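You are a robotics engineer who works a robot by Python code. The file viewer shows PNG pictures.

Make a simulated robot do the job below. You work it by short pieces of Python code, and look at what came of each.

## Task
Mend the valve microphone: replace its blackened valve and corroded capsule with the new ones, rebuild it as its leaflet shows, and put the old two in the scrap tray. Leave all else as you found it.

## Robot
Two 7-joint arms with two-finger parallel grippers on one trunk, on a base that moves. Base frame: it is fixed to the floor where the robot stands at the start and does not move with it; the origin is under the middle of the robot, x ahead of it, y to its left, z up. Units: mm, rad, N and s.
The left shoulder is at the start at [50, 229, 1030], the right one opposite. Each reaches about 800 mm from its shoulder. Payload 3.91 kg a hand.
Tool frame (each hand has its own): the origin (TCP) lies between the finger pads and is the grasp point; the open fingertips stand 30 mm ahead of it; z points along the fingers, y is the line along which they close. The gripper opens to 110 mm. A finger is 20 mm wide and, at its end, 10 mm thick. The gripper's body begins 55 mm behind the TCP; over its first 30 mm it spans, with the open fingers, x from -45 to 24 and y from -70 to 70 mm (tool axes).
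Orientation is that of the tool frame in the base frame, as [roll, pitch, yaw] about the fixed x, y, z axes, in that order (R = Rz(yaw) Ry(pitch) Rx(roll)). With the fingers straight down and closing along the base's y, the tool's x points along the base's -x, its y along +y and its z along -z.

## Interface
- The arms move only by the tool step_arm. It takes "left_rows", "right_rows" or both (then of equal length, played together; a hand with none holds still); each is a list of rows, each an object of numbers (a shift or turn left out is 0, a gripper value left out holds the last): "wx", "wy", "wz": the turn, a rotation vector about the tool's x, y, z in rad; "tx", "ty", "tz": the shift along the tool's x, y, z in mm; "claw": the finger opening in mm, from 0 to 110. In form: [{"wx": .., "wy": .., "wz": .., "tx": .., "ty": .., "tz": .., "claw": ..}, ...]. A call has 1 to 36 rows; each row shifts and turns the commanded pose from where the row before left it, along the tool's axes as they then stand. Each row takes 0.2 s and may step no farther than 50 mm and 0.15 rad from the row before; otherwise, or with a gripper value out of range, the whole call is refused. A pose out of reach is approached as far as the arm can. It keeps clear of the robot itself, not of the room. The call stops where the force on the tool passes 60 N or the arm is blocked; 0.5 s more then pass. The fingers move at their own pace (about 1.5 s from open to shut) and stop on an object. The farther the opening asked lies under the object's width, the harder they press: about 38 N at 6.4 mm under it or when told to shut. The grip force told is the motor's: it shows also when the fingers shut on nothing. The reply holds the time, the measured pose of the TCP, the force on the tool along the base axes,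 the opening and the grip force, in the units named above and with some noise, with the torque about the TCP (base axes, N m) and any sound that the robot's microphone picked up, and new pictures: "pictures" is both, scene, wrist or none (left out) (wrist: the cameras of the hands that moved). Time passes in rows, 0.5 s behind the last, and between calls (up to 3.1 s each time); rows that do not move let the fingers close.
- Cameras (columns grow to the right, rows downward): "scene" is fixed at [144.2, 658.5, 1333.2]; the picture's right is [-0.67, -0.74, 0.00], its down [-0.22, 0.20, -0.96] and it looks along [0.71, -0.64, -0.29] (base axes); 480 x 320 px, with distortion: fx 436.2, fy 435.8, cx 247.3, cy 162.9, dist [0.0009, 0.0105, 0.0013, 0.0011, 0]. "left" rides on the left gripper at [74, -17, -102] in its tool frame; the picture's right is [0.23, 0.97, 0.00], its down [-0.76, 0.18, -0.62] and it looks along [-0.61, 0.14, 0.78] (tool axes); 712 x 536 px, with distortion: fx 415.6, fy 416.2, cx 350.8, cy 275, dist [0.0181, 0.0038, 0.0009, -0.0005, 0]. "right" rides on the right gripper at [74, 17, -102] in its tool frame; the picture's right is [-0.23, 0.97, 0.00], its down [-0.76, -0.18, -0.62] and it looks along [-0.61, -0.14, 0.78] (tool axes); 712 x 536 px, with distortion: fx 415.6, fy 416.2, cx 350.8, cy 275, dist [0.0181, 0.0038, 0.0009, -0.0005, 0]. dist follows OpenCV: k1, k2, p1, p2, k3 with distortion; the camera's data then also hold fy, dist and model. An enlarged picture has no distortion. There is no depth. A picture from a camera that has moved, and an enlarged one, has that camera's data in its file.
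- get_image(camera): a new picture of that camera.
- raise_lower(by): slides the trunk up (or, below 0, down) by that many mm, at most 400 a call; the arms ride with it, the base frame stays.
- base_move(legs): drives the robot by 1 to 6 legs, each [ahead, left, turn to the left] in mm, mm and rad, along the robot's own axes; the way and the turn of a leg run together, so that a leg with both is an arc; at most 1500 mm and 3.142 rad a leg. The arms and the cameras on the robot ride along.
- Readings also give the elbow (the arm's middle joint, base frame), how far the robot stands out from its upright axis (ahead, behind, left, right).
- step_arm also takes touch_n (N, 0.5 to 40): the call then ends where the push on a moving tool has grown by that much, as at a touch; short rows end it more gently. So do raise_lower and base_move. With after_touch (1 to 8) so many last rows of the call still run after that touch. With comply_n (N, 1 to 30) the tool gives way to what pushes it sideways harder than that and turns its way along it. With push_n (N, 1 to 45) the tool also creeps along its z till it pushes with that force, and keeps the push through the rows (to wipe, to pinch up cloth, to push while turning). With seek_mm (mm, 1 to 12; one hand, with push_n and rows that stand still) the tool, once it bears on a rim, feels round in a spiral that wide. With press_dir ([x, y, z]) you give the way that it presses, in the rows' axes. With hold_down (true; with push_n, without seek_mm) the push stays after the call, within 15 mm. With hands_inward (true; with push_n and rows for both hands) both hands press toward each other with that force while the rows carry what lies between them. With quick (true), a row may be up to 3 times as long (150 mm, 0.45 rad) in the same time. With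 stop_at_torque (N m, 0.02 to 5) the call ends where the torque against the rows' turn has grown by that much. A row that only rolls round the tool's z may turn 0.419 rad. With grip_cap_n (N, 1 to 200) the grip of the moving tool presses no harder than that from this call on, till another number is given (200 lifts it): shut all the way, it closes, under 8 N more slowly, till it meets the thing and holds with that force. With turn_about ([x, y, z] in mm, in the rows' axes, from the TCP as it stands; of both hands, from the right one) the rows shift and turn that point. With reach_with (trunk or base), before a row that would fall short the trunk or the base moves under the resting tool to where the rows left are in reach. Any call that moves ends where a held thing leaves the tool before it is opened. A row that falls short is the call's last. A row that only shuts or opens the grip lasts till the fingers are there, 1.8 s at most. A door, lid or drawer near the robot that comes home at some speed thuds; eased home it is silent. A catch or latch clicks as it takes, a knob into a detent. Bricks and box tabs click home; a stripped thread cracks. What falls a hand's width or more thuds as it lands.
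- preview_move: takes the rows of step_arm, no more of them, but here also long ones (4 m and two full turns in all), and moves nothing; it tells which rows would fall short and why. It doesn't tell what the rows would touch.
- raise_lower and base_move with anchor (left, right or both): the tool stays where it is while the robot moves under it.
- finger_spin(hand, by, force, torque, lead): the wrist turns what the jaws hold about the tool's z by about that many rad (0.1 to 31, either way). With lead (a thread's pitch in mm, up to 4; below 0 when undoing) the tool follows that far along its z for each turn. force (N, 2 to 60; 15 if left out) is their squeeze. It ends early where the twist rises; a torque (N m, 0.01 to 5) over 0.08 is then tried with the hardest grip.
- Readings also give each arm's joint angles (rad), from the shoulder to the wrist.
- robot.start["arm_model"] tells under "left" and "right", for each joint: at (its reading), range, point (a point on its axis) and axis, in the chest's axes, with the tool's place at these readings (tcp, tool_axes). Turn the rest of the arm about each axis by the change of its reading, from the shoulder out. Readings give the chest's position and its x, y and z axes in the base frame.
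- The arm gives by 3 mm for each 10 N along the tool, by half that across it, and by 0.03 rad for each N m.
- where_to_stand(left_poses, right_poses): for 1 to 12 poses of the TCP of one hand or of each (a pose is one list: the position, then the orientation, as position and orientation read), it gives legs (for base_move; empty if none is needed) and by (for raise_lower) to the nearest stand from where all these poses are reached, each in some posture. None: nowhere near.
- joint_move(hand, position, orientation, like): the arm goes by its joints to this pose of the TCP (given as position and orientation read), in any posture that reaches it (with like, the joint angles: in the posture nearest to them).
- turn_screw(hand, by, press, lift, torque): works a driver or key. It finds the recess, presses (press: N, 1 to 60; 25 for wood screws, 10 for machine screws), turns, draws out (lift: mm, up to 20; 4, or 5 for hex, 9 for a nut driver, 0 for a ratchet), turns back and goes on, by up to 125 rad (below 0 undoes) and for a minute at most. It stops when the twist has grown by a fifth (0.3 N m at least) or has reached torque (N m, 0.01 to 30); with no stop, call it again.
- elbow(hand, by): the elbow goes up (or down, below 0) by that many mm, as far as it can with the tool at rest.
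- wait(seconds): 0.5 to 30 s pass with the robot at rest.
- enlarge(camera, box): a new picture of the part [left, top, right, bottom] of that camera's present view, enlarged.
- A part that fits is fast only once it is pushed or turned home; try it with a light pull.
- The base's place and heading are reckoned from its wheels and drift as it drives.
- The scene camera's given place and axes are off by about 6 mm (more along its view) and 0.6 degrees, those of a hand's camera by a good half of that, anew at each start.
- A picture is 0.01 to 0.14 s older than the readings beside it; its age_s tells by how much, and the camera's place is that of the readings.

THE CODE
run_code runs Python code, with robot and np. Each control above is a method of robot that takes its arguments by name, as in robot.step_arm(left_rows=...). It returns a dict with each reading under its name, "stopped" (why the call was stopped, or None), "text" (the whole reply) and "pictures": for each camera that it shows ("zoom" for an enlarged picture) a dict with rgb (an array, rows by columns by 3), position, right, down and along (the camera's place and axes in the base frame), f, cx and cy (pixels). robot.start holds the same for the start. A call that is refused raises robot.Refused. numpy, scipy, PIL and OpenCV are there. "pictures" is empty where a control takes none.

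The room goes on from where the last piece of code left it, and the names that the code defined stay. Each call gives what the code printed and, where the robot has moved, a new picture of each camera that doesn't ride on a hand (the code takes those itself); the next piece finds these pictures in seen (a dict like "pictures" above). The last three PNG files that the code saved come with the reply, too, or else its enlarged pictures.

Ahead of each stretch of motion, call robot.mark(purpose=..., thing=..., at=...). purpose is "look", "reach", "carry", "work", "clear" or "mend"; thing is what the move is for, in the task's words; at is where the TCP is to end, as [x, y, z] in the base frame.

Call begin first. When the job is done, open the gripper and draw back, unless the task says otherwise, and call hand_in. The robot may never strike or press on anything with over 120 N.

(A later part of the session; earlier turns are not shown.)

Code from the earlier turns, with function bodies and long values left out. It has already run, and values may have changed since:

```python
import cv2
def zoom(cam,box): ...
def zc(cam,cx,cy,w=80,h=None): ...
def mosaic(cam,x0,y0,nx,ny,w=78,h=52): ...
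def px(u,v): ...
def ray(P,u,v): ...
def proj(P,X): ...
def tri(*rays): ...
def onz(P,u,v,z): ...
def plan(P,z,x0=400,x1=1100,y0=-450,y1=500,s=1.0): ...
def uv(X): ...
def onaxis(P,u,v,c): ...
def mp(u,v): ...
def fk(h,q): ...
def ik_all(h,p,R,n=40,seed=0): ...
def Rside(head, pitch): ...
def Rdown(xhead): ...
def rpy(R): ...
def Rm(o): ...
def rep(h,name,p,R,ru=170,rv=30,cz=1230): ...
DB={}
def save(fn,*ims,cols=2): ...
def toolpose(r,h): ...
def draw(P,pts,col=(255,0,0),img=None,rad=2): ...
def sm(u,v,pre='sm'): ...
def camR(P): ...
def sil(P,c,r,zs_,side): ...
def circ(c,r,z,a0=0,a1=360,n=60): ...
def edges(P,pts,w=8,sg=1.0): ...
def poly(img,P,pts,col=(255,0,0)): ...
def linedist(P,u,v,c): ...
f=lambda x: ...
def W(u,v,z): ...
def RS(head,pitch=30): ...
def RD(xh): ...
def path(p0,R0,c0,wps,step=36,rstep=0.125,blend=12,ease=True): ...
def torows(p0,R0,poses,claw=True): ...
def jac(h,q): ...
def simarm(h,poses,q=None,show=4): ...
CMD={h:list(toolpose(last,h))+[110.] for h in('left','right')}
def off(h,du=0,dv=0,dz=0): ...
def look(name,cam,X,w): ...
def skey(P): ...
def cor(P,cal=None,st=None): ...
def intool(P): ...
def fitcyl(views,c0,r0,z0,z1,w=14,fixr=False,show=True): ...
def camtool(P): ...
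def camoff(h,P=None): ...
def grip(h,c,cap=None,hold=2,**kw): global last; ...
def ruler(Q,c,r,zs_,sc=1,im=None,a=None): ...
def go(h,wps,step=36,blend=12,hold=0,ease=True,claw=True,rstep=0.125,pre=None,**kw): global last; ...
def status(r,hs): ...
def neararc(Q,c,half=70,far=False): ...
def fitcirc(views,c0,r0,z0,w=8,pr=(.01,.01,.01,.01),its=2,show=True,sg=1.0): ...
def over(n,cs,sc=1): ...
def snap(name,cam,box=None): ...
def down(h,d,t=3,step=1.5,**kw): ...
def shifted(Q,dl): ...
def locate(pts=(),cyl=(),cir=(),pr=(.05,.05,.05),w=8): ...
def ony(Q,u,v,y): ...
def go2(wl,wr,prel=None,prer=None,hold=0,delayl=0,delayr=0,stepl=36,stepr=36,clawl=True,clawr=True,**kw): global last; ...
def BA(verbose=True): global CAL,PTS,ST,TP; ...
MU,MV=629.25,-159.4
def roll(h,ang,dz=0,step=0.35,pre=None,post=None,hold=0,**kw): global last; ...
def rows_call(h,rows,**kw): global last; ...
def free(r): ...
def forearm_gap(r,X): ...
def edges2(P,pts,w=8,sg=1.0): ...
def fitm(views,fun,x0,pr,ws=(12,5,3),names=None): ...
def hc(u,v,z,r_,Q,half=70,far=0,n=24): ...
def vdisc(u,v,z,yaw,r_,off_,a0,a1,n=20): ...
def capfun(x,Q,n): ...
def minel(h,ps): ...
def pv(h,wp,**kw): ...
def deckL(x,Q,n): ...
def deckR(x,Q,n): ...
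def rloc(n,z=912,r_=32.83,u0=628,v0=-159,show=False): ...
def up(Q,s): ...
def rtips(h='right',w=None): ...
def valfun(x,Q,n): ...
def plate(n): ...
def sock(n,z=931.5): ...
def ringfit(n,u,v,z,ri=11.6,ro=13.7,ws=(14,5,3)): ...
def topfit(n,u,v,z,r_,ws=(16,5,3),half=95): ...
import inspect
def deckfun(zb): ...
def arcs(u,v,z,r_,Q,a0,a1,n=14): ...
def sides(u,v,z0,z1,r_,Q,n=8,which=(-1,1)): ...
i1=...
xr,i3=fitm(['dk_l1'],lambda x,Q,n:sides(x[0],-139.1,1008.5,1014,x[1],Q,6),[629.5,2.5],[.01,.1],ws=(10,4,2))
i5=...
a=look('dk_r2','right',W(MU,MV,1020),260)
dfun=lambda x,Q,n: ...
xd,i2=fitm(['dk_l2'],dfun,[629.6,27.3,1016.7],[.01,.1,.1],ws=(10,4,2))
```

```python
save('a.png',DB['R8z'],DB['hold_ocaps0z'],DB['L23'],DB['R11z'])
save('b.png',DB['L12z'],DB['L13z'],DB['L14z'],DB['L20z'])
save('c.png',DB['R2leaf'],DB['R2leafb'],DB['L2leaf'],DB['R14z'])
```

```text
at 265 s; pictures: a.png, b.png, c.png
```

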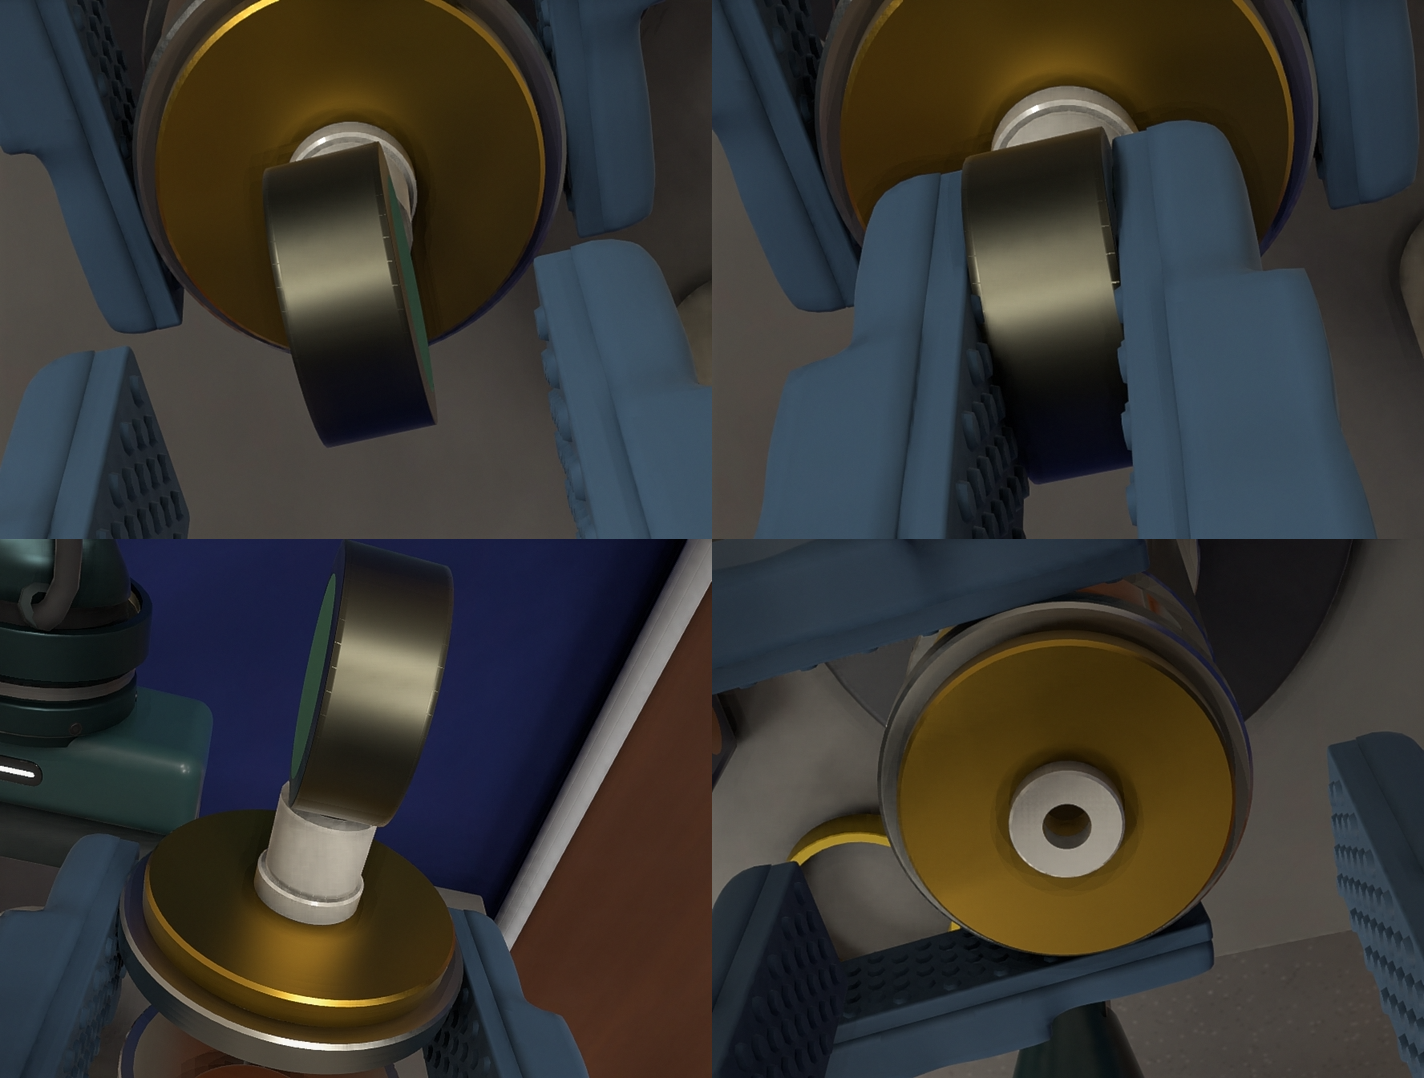

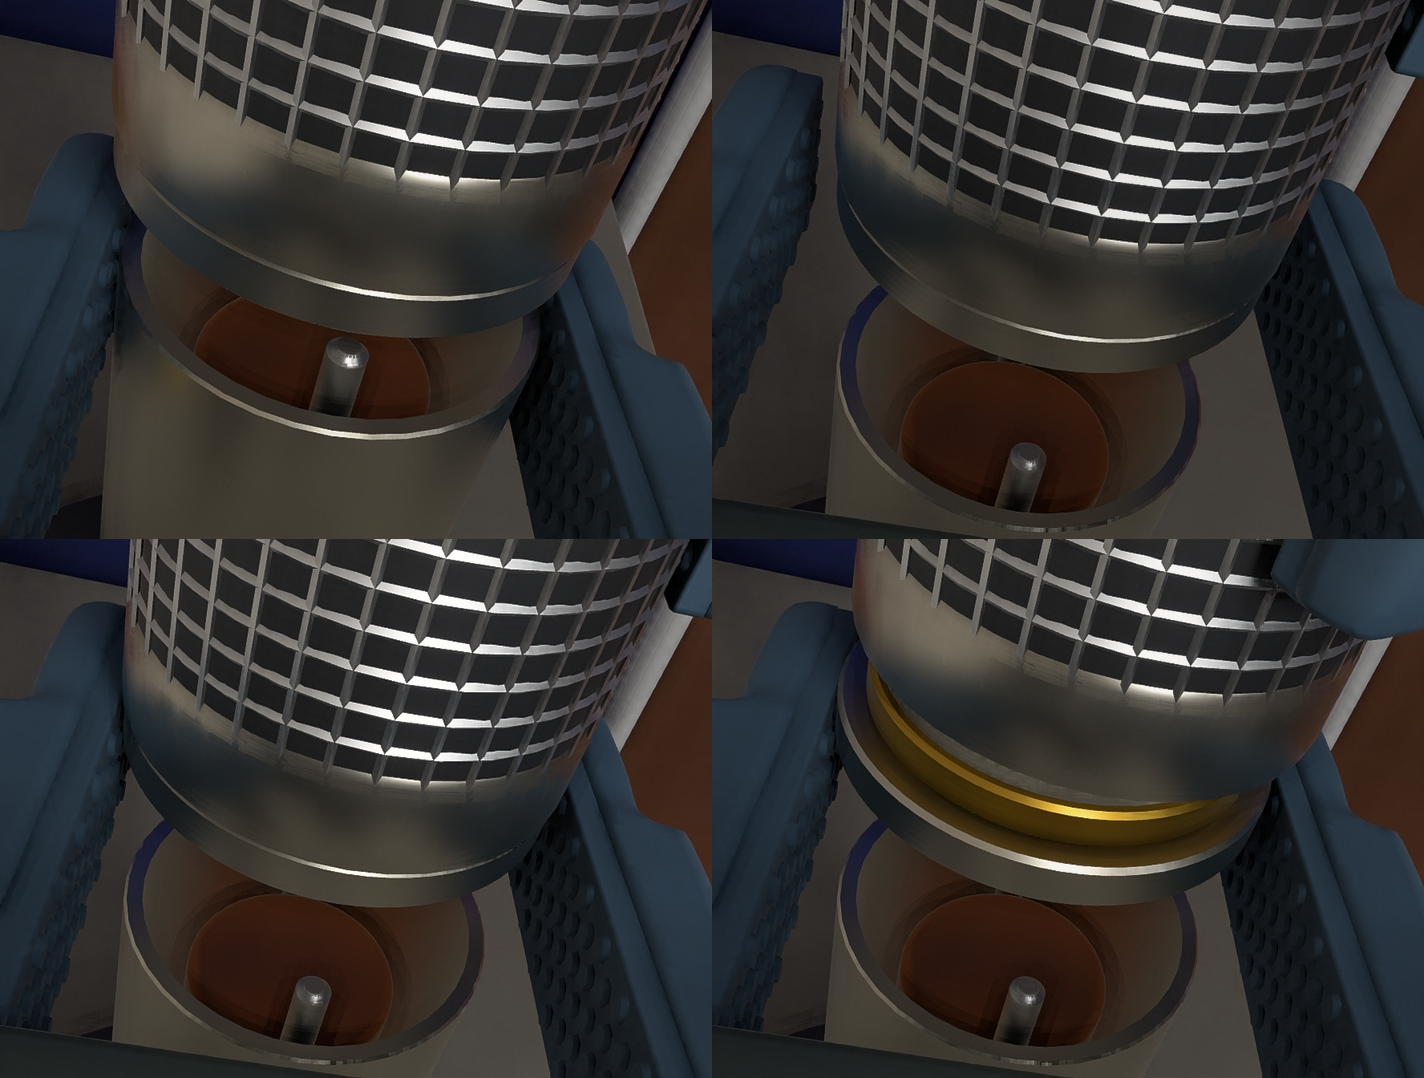

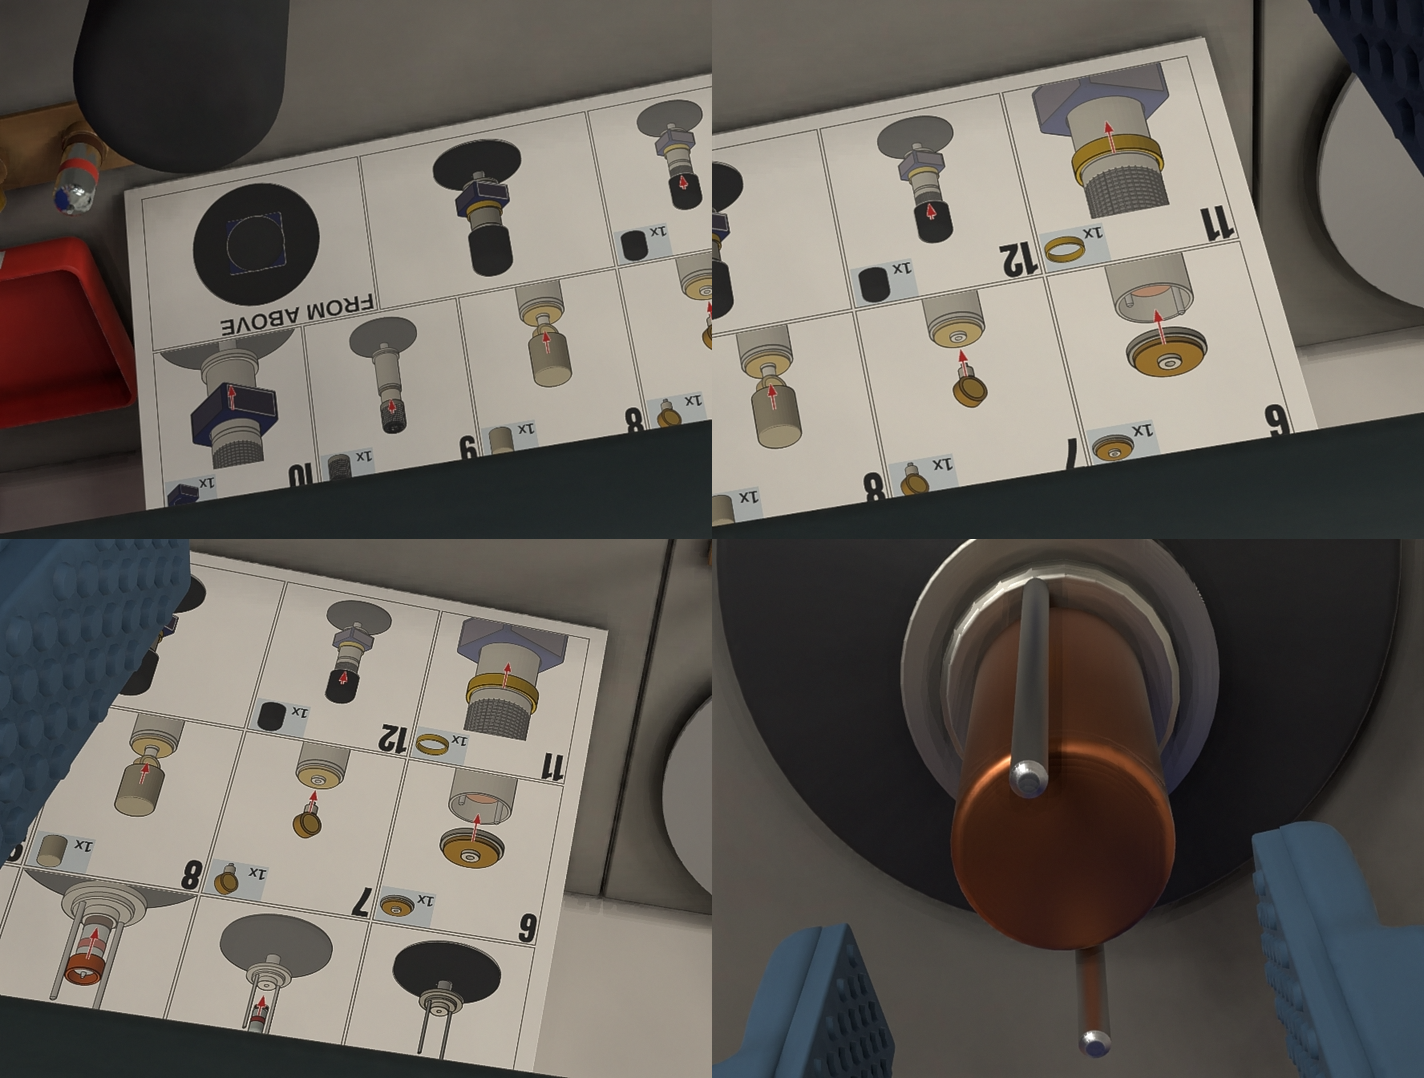

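```python
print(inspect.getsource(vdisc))
print(uv(DB['R8z']['cmd'][0]), DB['R8z']['cmd'][1].round(3), RD(90).round(3))
x,i1=fitm(['R8z'],capfun,[630.4,-159.4,1081,0,15,6],[.01,.01,.05,.01,.3,.3],ws=(14,5,3))
# rods' heading from the right camera
Q=cor(DB['R14z'])
for px in [(1029-712,778-539),(1095-712,1043-539)]:
    print(uv(onz(Q,px,1016.7)) if True else '')
save('a.png',i1[0])
```

```text
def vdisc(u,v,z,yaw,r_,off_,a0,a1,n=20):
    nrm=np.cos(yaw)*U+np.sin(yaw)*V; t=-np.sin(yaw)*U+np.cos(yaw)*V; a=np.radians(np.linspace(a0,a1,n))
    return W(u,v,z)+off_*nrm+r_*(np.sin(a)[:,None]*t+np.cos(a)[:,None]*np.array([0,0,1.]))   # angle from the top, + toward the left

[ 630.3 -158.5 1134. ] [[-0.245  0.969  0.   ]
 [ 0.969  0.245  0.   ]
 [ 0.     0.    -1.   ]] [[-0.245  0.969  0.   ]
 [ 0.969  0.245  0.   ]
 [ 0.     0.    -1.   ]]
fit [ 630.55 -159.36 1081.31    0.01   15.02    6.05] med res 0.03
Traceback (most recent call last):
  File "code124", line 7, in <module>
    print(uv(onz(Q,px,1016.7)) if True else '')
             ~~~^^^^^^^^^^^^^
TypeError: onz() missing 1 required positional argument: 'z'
at 265 s; pictures: none, as the robot has not moved
```

```python
print(x)
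pts=[uv(onz(Q,*px,1016.7)) for px in [(1029-712,778-539),(1095-712,1043-539)]]
print(pts, np.arctan2(pts[1][0]-pts[0][0],pts[0][1]-pts[1][1]))
# unrolled views of the deck's chamfer (facets) now and before
def unroll(n,u,v,z,r0,r1,a0=-180,a1=180,N=1440,M=40):
    Q=cor(DB[n]); a=np.radians(np.linspace(a0,a1,N)); rr=np.linspace(r0,r1,M)
    P=np.array([W(u+r_*np.cos(t),v+r_*np.sin(t),z) for r_ in rr for t in a]); q=proj(Q,P).reshape(M,N,2).astype(np.float32)
    return cv2.remap(Q['rgb'],q[...,0],q[...,1],cv2.INTER_CUBIC)
xa,_=fitm(['R11z'],deckfun(1039.6),[630.5,-158.5,8.1,24],[.01,.01,.3,.3],ws=(14,5,3))
xb,_=fitm(['dk_r2'],deckfun(1016.3),[629.3,-159.2,8.1,24],[.01,.01,.3,.3],ws=(14,5,3))
A=unroll('R11z',xa[0],xa[1],1039.6+5.7,24,29,-80,80); B=unroll('dk_r2',xb[0],xb[1],1016.3+5.7,24,29,-80,80); C=unroll('dk_z',711.98,-393.67,855.7,24,29,-80,80); D=unroll('dk_h',711.26,-393.72,855.7,24,29,-80,80)
im=np.vstack([cv2.resize(k,None,fx=1,fy=4) for k in (A,C,D,B)]); im=np.clip(im.astype(float)*1.8,0,255).astype(np.uint8)
save('a.png',im); save('b.png',i1[0])
```

```text
[ 630.5523 -159.361  1081.3086    0.0113   15.0215    6.0529]
[array([ 628.8573, -138.1291, 1016.7   ]), array([ 628.8256, -178.2375, 1016.7   ])] -0.0007906823650340112
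fit [ 631.09 -158.97    8.06   24.02] med res 0.10
fit [ 630.19 -159.33    7.84   23.72] med res 0.05
at 265 s; pictures: a.png, b.png
```

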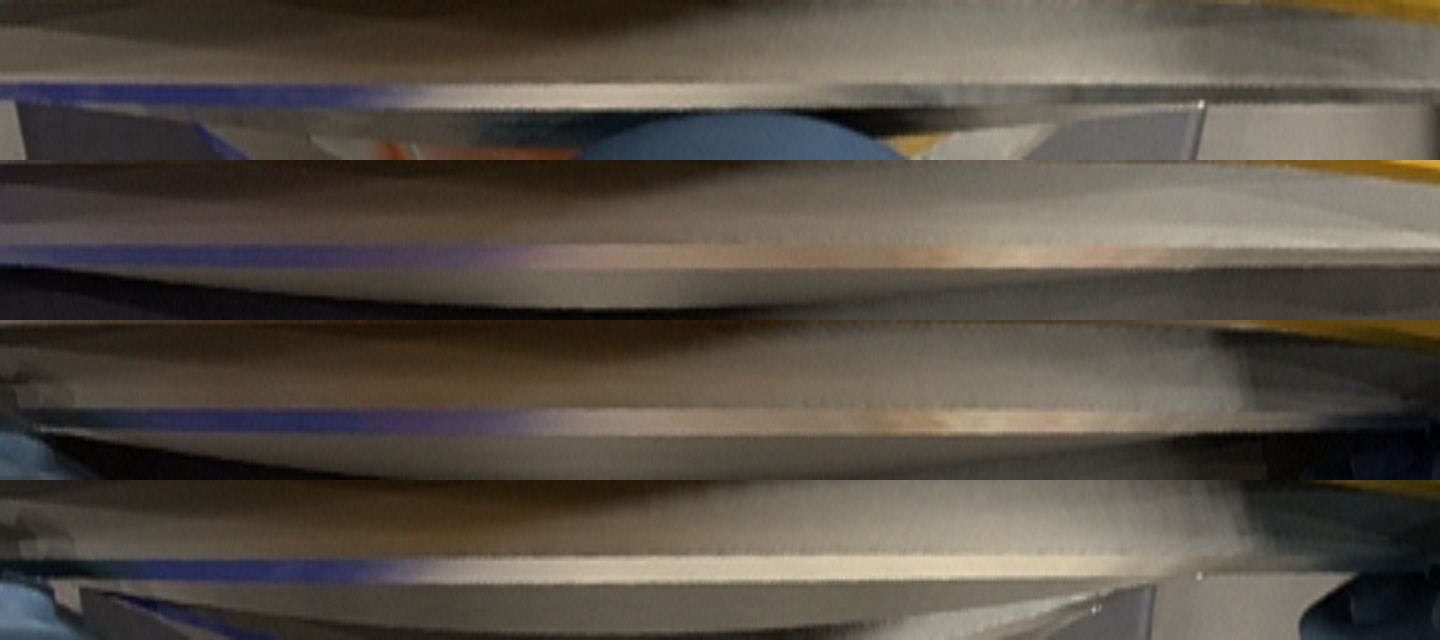

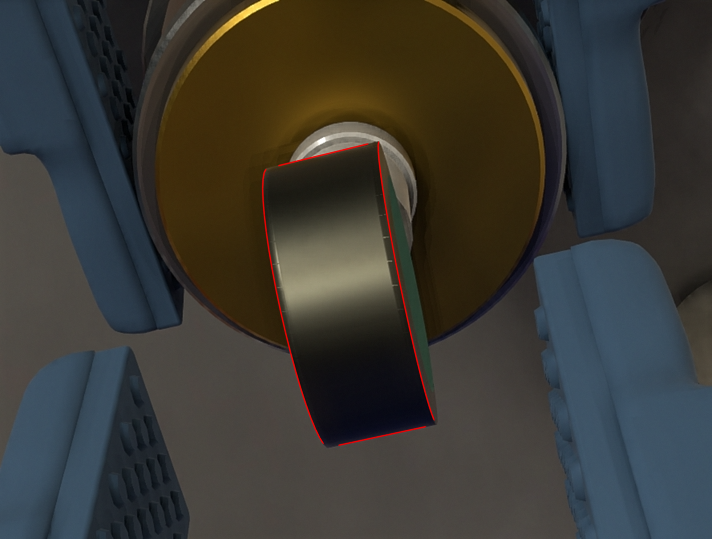

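```python
CMD['right'][0]=W(629.8,-159.2,1047.0)
a=look('pl_r','right',W(MU+8,MV,915),150); b=look('pl_l','left',W(MU,MV+10,918),160)
c=look('dk_r3','right',W(MU+5,MV,1015),230)
save('a.png',a,b,c,DB['dk_l1'])
```

```text
at 265 s; pictures: a.png
```

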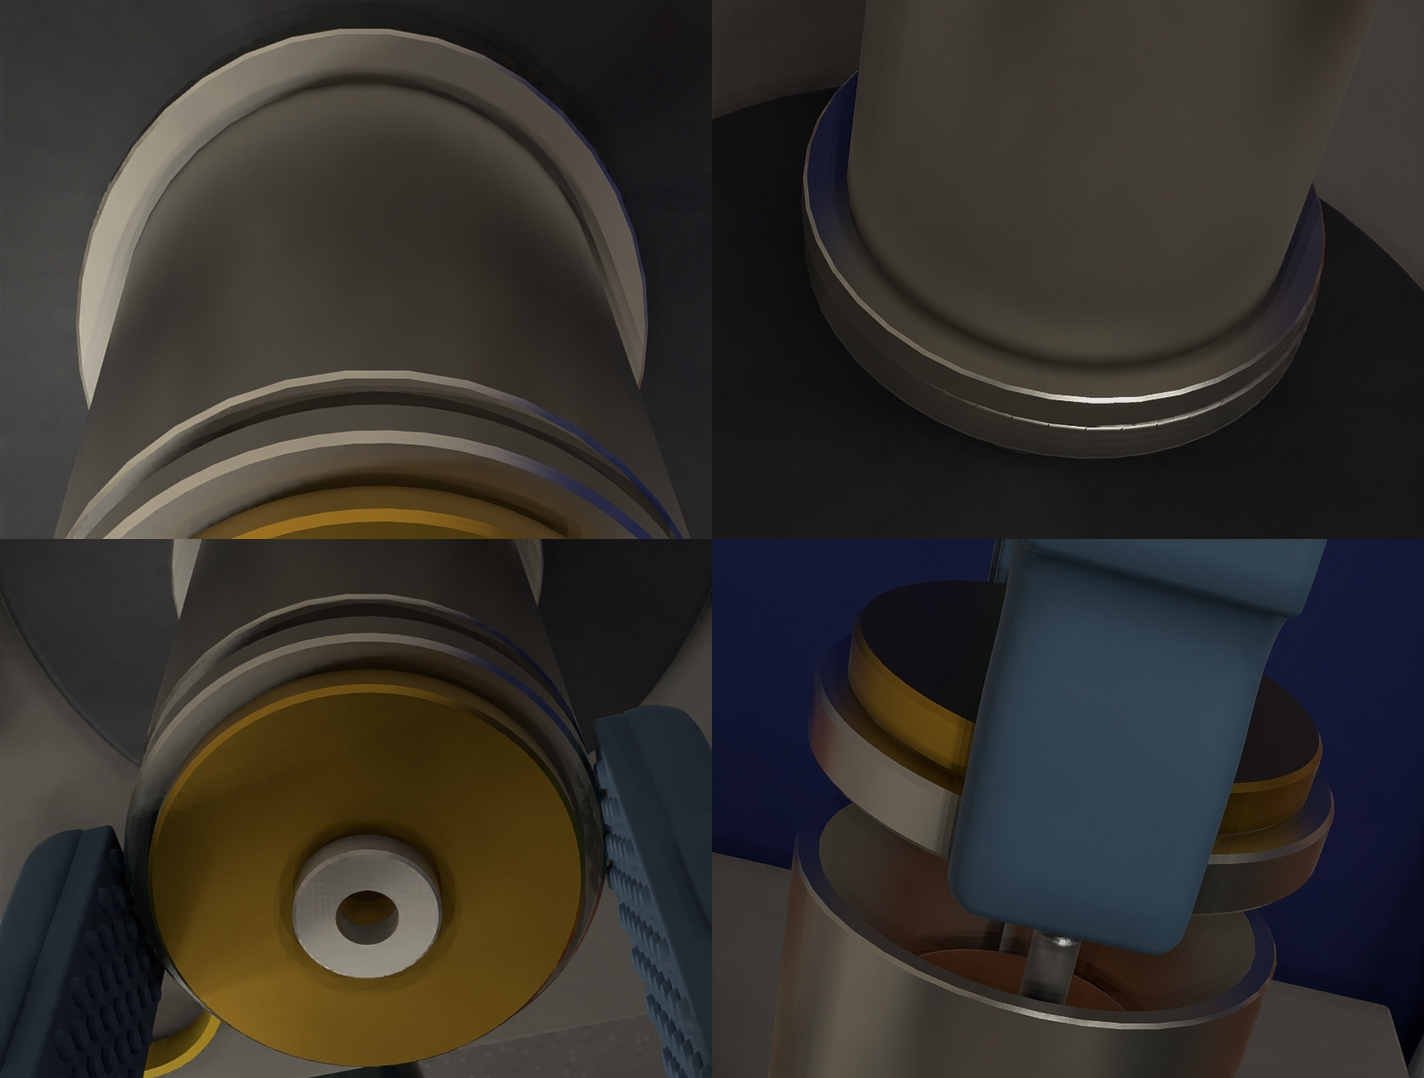

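```python
def crop(n,c,h,s=8):
    im=DB[n]['rgb']; x0,y0=int(c[0]-h),int(c[1]-h); return cv2.resize(im[y0:y0+2*h,x0:x0+2*h],None,fx=s,fy=s,interpolation=cv2.INTER_CUBIC)
def rodfun(x,Q,n):
    out=[]
    for s in (1,-1):
        u_,v_=x[0]+s*x[2],x[1]+s*20.3
        out+=sides(u_,v_,1009,1015,2.45,Q,5)+[arcs(u_,v_,1016.0,2.3,Q,130,230,7)]
    return out
res={}
for n in ('hold_tube0','tb_l2','tb_l3'):
    Q=cor(DB[n]); DB[n+'U']=Qu=dict(DB[n])
    xt,_=fitm([n],lambda x,Q,n:[hc(x[0],x[1],1010.8,x[2],Q,180,0,60)],[629.6,-159.2,24.9],[.01,.01,.1],ws=(4,2,1.5))
    xr,im=fitm([n],rodfun,[629.4,-159.3,0],[.01,.01,.01],ws=(4,2,1.5))
    print(n,'tube-rods',np.round(xt[:2]-xr[:2],2)); res[n]=im[0]
save('a.png',*[cv2.resize(res[n][50:300,230:480],None,fx=2.8,fy=2.8,interpolation=cv2.INTER_CUBIC) for n in res])
```

```text
fit [ 629.76 -159.59   24.86] med res 0.01
fit [ 629.47 -160.22   -0.16] med res 0.05
hold_tube0 tube-rods [0.29 0.64]
fit [ 629.49 -159.36   25.49] med res 0.09
fit [ 629.21 -158.66   -0.09] med res 0.07
tb_l2 tube-rods [ 0.28 -0.7 ]
fit [ 629.41 -159.14   25.88] med res 0.10
fit [ 629.12 -159.86   -0.09] med res 0.09
tb_l3 tube-rods [0.29 0.72]
at 265 s; pictures: a.png
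```

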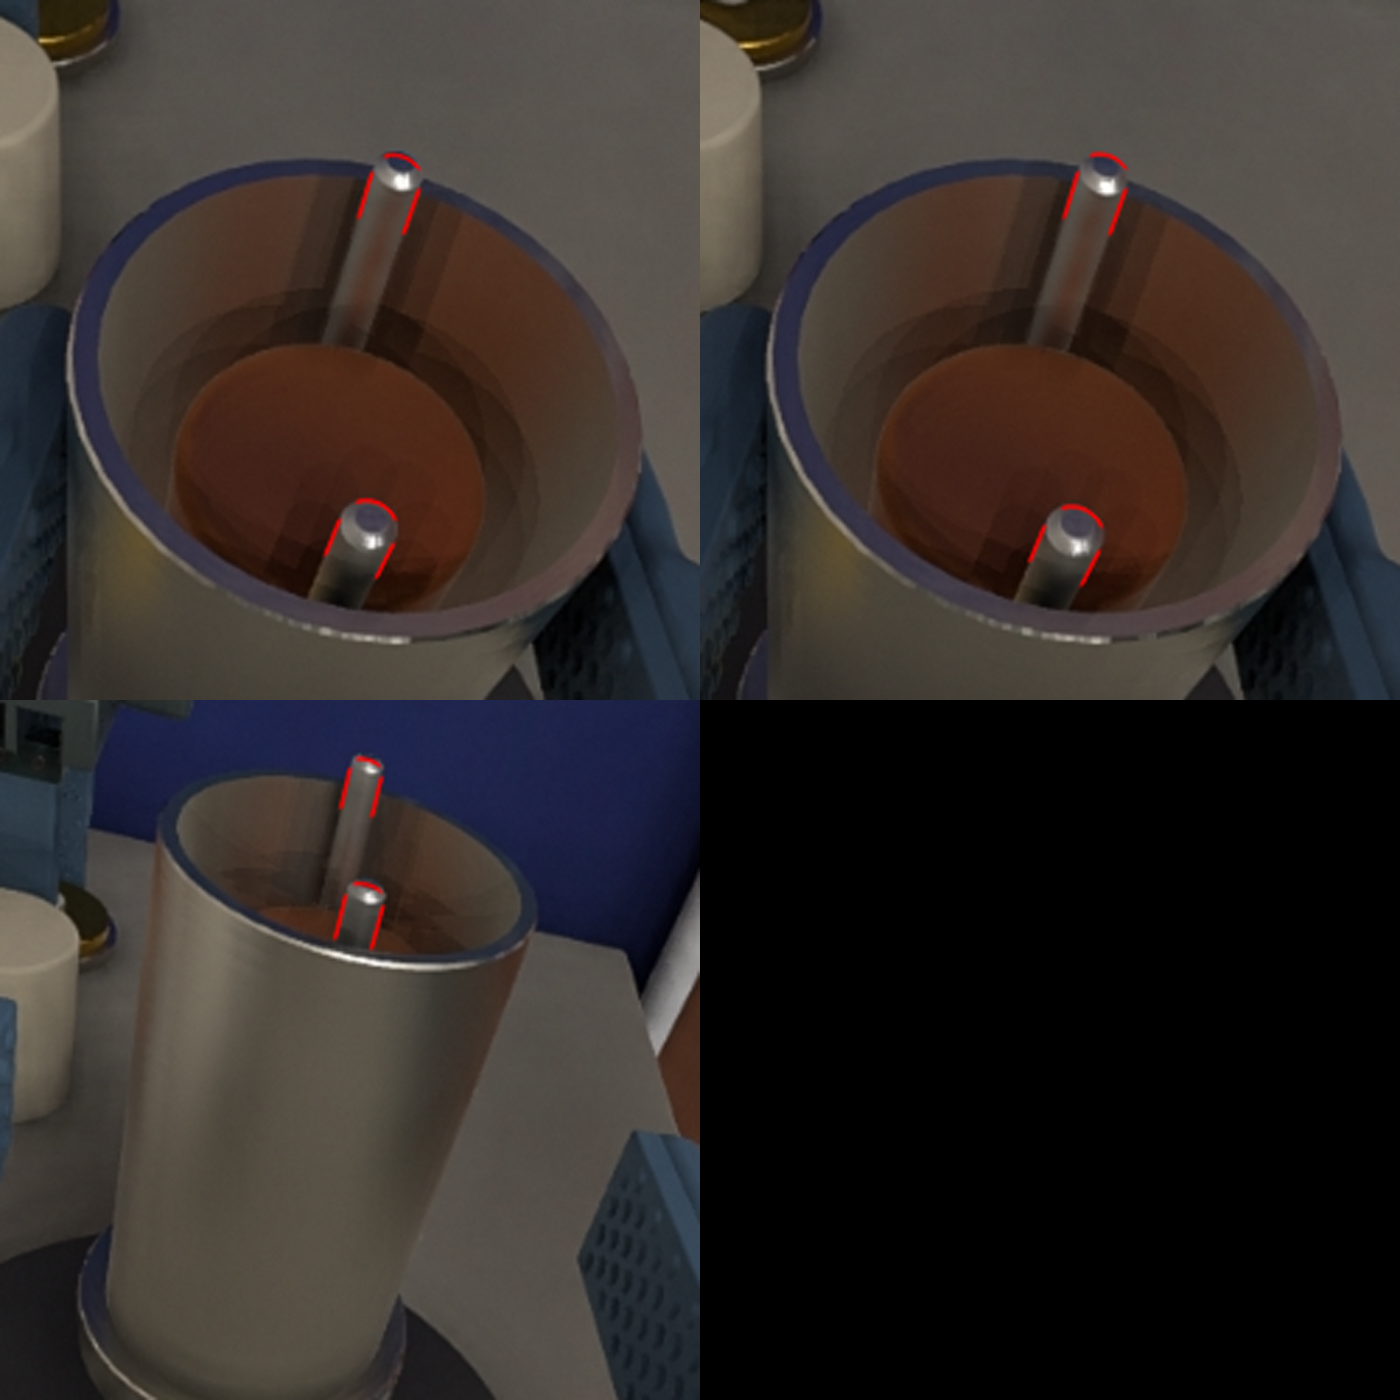

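```python
def deckrel(tag):
    zb=CMD['right'][0][2]-30.7
    a=look('dkr'+tag,'right',W(MU+5,MV,1015),260); b=look('dkl'+tag,'left',W(MU,MV,1020),200)
    xl,i2=fitm(['dkl'+tag],dfun,[629.5,27.3,zb],[.01,.1,.1],ws=(20,6,2))
    xd,i4=fitm(['dkr'+tag],deckfun(zb),[629.3,-159.2,8.1,24],[.01,.01,.3,.3],ws=(14,5,3))
    xt,i5=fitm(['dkr'+tag],lambda x,Q,n:sides(629.4,x[0],965,995,x[1],Q),[-159.2,27.3],[.01,.01],ws=(8,4,2))
    print('deck-tube u %.2f v %.2f  deck bottom z %.1f'%(xl[0]-629.86,xd[1]-xt[0],xl[2]))
    save('a.png',i5[0],i2[0]); return xl,xd,xt
deckrel('0')
robot.mark(purpose='work',thing='deck',at=list(W(629.4,-158.65,1041)))
r=go('right',[(W(629.4,-158.65,1047.6),None,None,0.5),(W(629.4,-158.65,1039),None,None,0.8)],ease=False,claw=False,touch_n=5)
deckrel('1')
```

```text
fit [ 629.5    27.28 1016.19] med res 0.02
fit [ 629.12 -159.09    7.92   23.94] med res 0.06
fit [-158.77   27.55] med res 0.06
deck-tube u -0.36 v -0.32  deck bottom z 1016.2
right t=267.9 uvz [ 629.2 -159.  1042.2] err [-0.2 -0.4  0. ] rot [-0.006 -0.001  0.007] F [-1.  -0.5 -1.7] T [-0.04 -0.03  0.01] w 52.6 g 38.6 elb [ 441. -389. 1258.] q [ 1.76  0.82 -1.79  1.79 -1.46  1.48  0.94] chest 1219.9
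  >> ['heard: snap', "stopped in row 13 (right hand): the force on the tool changed by as much as was asked; the commanded pose now lies on the row's line, as far along as the tool got"]
fit [ 629.19   27.27 1011.51] med res 0.02
fit [ 628.82 -158.62    8.04   24.06] med res 0.07
fit [-159.04   26.54] med res 0.08
deck-tube u -0.67 v 0.42  deck bottom z 1011.5
at 268 s; pictures: scene, a.png
```

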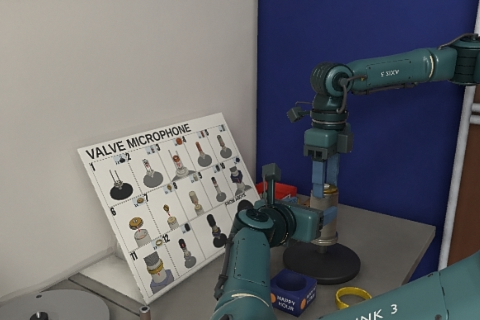

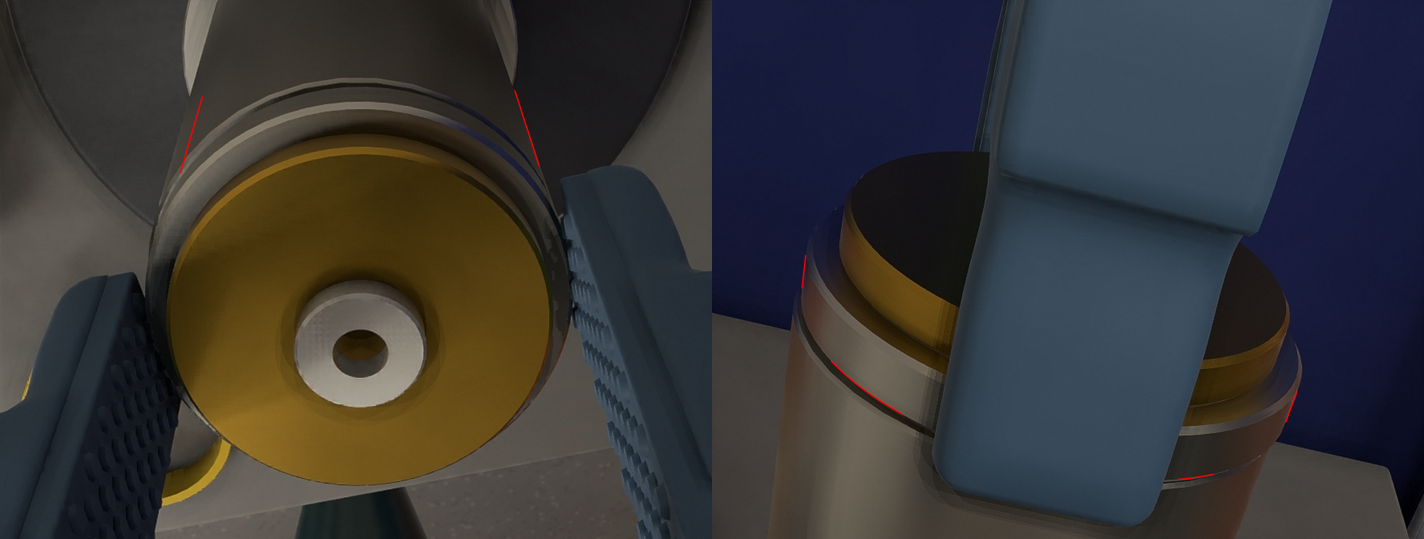

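```python
z0=CMD['right'][0][2]
r=go('right',[(W(629.4,-158.65,z0-6.5),None,None,1.1)],ease=False,claw=False,hold=3)
a=look('dkl2','left',W(MU,MV,1012),200)
xl,i2=fitm(['dkl2'],dfun,[629.3,27.3,1010.6],[.01,.1,.1],ws=(8,4,2))
save('a.png',a,DB['L10z'],DB['L11z'],DB['dkl1'])
```

```text
right t=269.8 uvz [ 629.2 -159.  1042.2] err [-0.2 -0.4  6.5] rot [-0.006 -0.001  0.007] F [-4.1 -3.7 11.8] T [-0.01  0.15  0.01] w 52.6 g 38.4 elb [ 441. -389. 1258.] q [ 1.76  0.82 -1.79  1.78 -1.46  1.48  0.94] chest 1219.9
fit [ 629.89   26.38 1010.26] med res 0.06
at 270 s; pictures: scene, a.png
```

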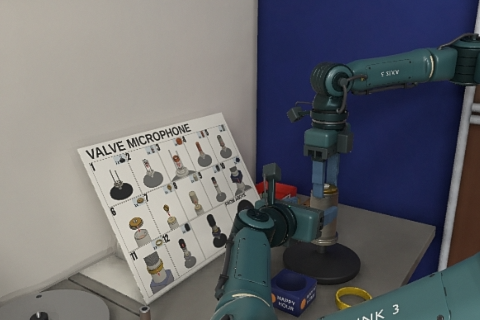

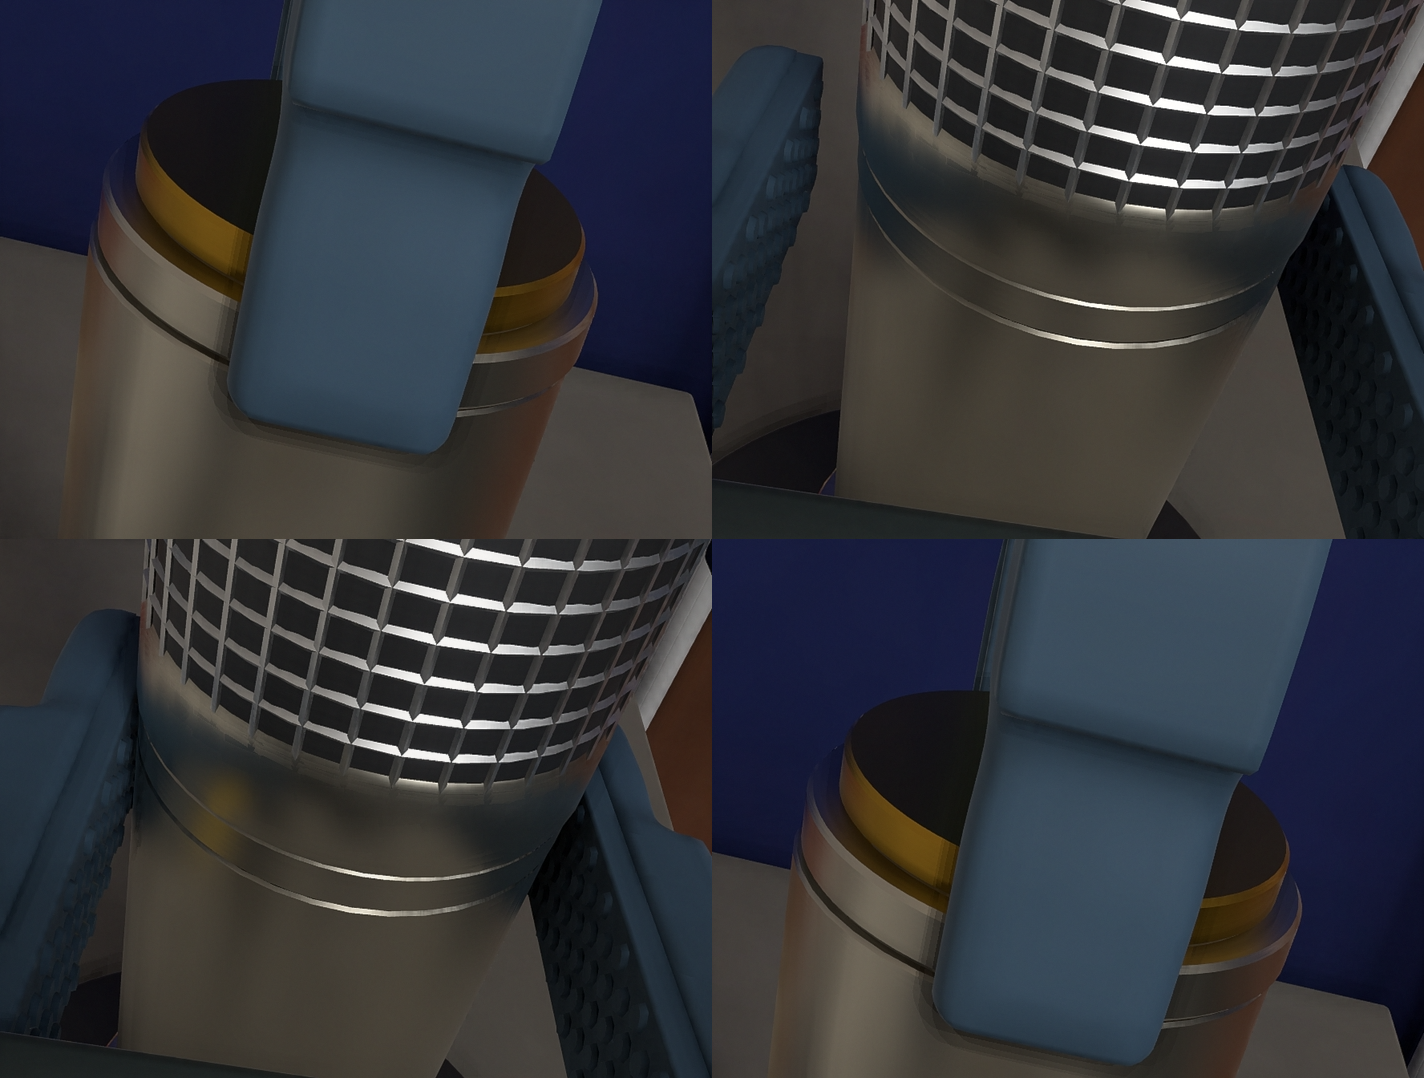

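```python
a=look('z1','left',W(MU+24,MV+8,1012),119); b=look('z2','left',W(MU-24,MV+8,1012),119); c=look('z3','scene',W(MU,MV,1012),50); d=look('z4','right',W(MU+27,MV,1012),119)
save('a.png',a,b,cv2.resize(c['rgb'],None,fx=1.48,fy=1.48),d)
print([ (k,DB[k]['f']) for k in ('S5','Sgr','Sgr2','Sf')])
save('b.png',DB['S5'],DB['Sf'],DB['Sgr'],DB['Sgr2'])
```

```text
[('S5', 2617.3), ('Sgr', 1549.8), ('Sgr2', 1223.4), ('Sf', 2096.0)]
at 270 s; pictures: a.png, b.png
```

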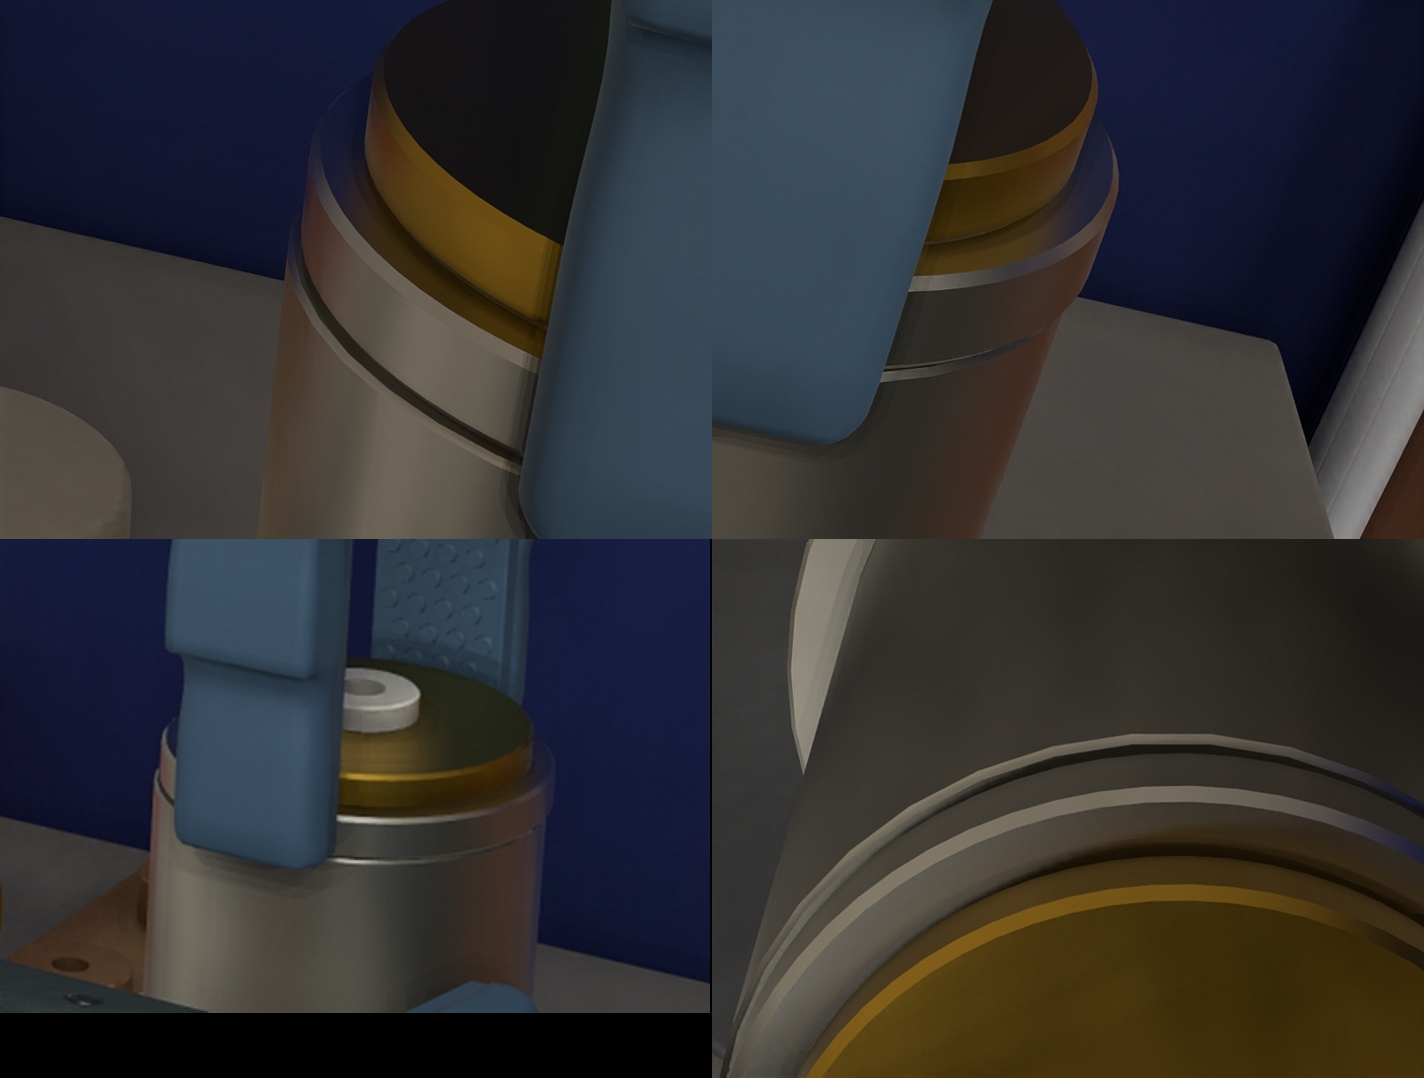

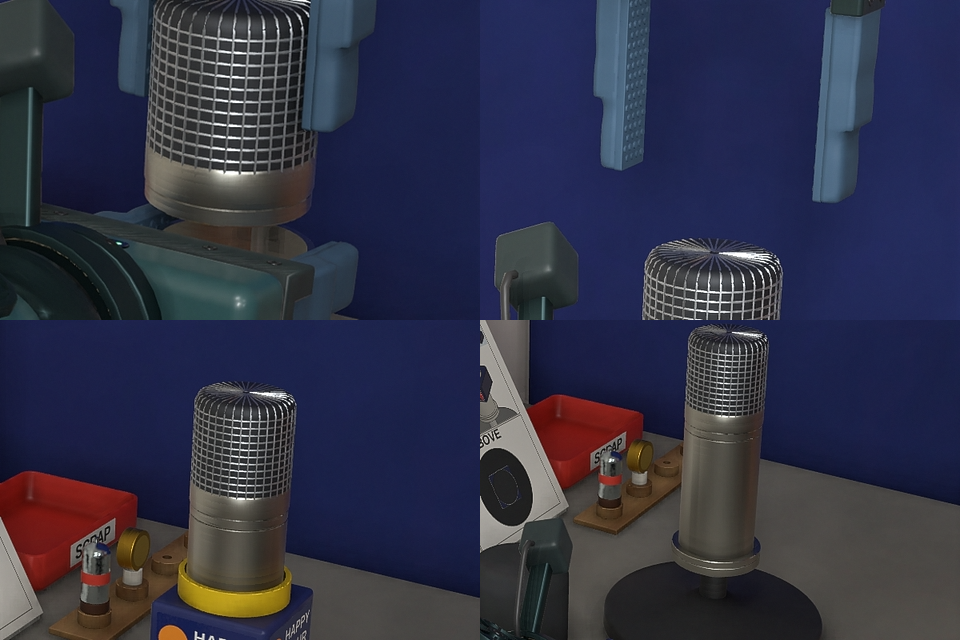

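```python
r=go('right',[(W(629.4,-158.65,z0+2.3),None,None,2.2)],ease=False,claw=False,hold=3)
a=look('dkl3','left',W(MU,MV,1012),200)
save('a.png',a,DB['dkl2'])
```

```text
right t=271.3 uvz [ 629.3 -158.9 1042.2] err [-0.1 -0.3 -2.3] rot [-0.006 -0.     0.007] F [-1.  -2.1 -7. ] T [ 0.04 -0.05  0.02] w 52.6 g 37.6 elb [ 441. -389. 1258.] q [ 1.76  0.82 -1.78  1.79 -1.46  1.48  0.94] chest 1220.1
at 271 s; pictures: scene, a.png
```

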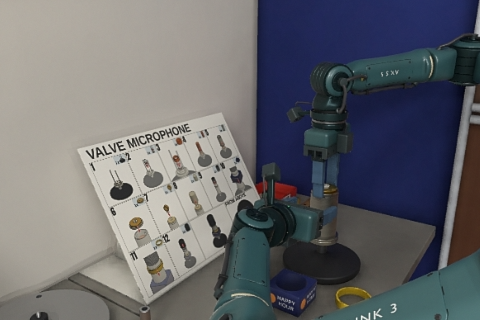

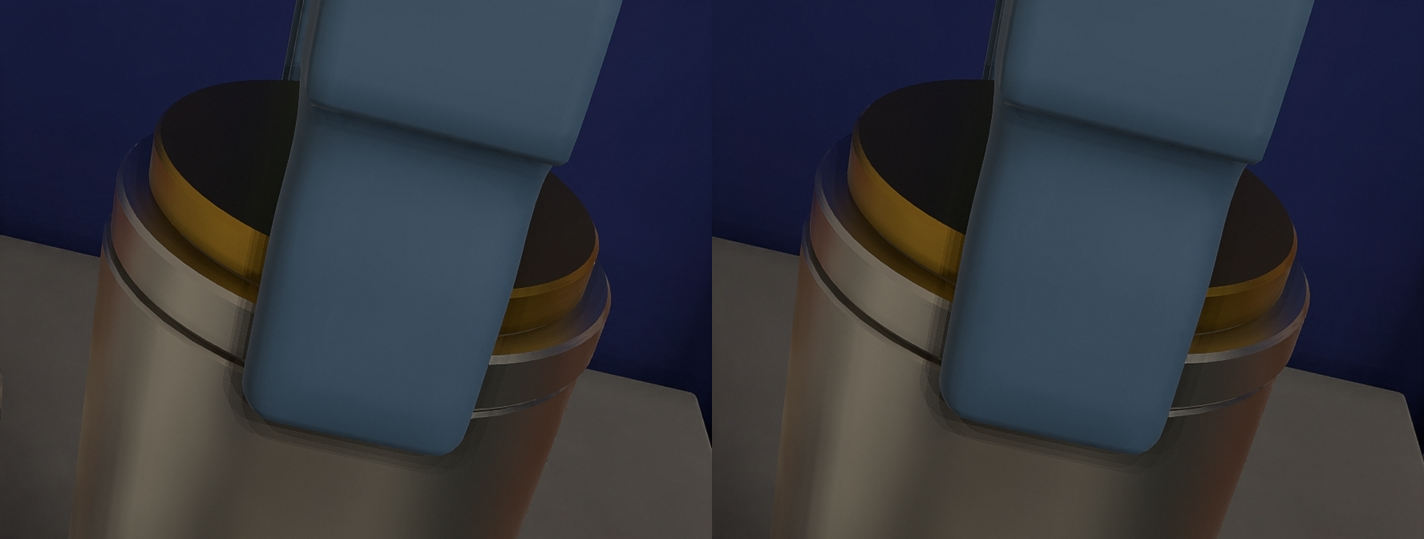

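```python
wr=[(W(629.4,-158.65,1066),None,None,14),(W(700,-205,1050),RD(38),50),(W(784.8,-336.2,972),RD(90),30),(W(784.8,-336.2,944),None,None,16)]
if pv('right',wr):
    robot.mark(purpose='clear',thing='deck',at=list(W(629.4,-158.65,1066)))
    p0,R0,c0=CMD['right']
    r=rows_call('right',[{'tz':2.3},{'claw':66}])
    robot.mark(purpose='reach',thing='new capsule',at=list(W(784.8,-336.2,909)))
    r=go('right',wr,hold=1)
    a=look('nc1','right',W(785,-336.2,889),190); b=look('dkl4','left',W(MU,MV,1012),200); c=snap('nc1f','right')
    x,im=fitm(['nc1'],capfun,[784.8,-336.2,889.9,0.03,15,6],[.01,.01,3,.01,.3,.3],ws=(24,8,3)); print(x)
    save('a.png',im[0],b,c)
```

```text
elbow v [-391. -390. -390. -388. -386. -383. -380. -377. -377. -376. -373. -369. -363. -353. -340. -330. -326. -325.] 
j4 [1.8  1.79 1.76 1.7  1.64 1.58 1.51 1.45 1.38 1.3  1.22 1.12 1.01 0.89 0.73 0.63 0.61 0.6 ]
18 every row is in reach
right t=272.1 uvz [ 630.6 -158.3 1043.1] err [1.2 0.3 0.9] rot [-0.006 -0.     0.007] F [ 0.8  0.1 -0.3] T [ 0.    0.   -0.04] w 66.6 g 0.1 elb [ 439. -386. 1261.] q [ 1.76  0.82 -1.78  1.78 -1.46  1.48  0.94] chest 1220.2
right t=276.2 uvz [ 786.6 -337.   944.6] err [ 1.8 -0.8  0.6] rot [-0.011  0.002  0.01 ] F [ 0.6 -0.2  0.1] T [ 0.   -0.02  0.  ] w 30.4 g 0.0 elb [ 492. -318. 1185.] q [ 1.46  0.54 -1.7   0.55 -1.47  1.39 -1.57] chest 1220.2
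fit [ 783.33 -334.84  889.9    -0.01   15.25    6.09] med res 0.02
[ 783.3318 -334.8394  889.9003   -0.0072   15.2534    6.0895]
at 276 s; pictures: scene, a.png
```

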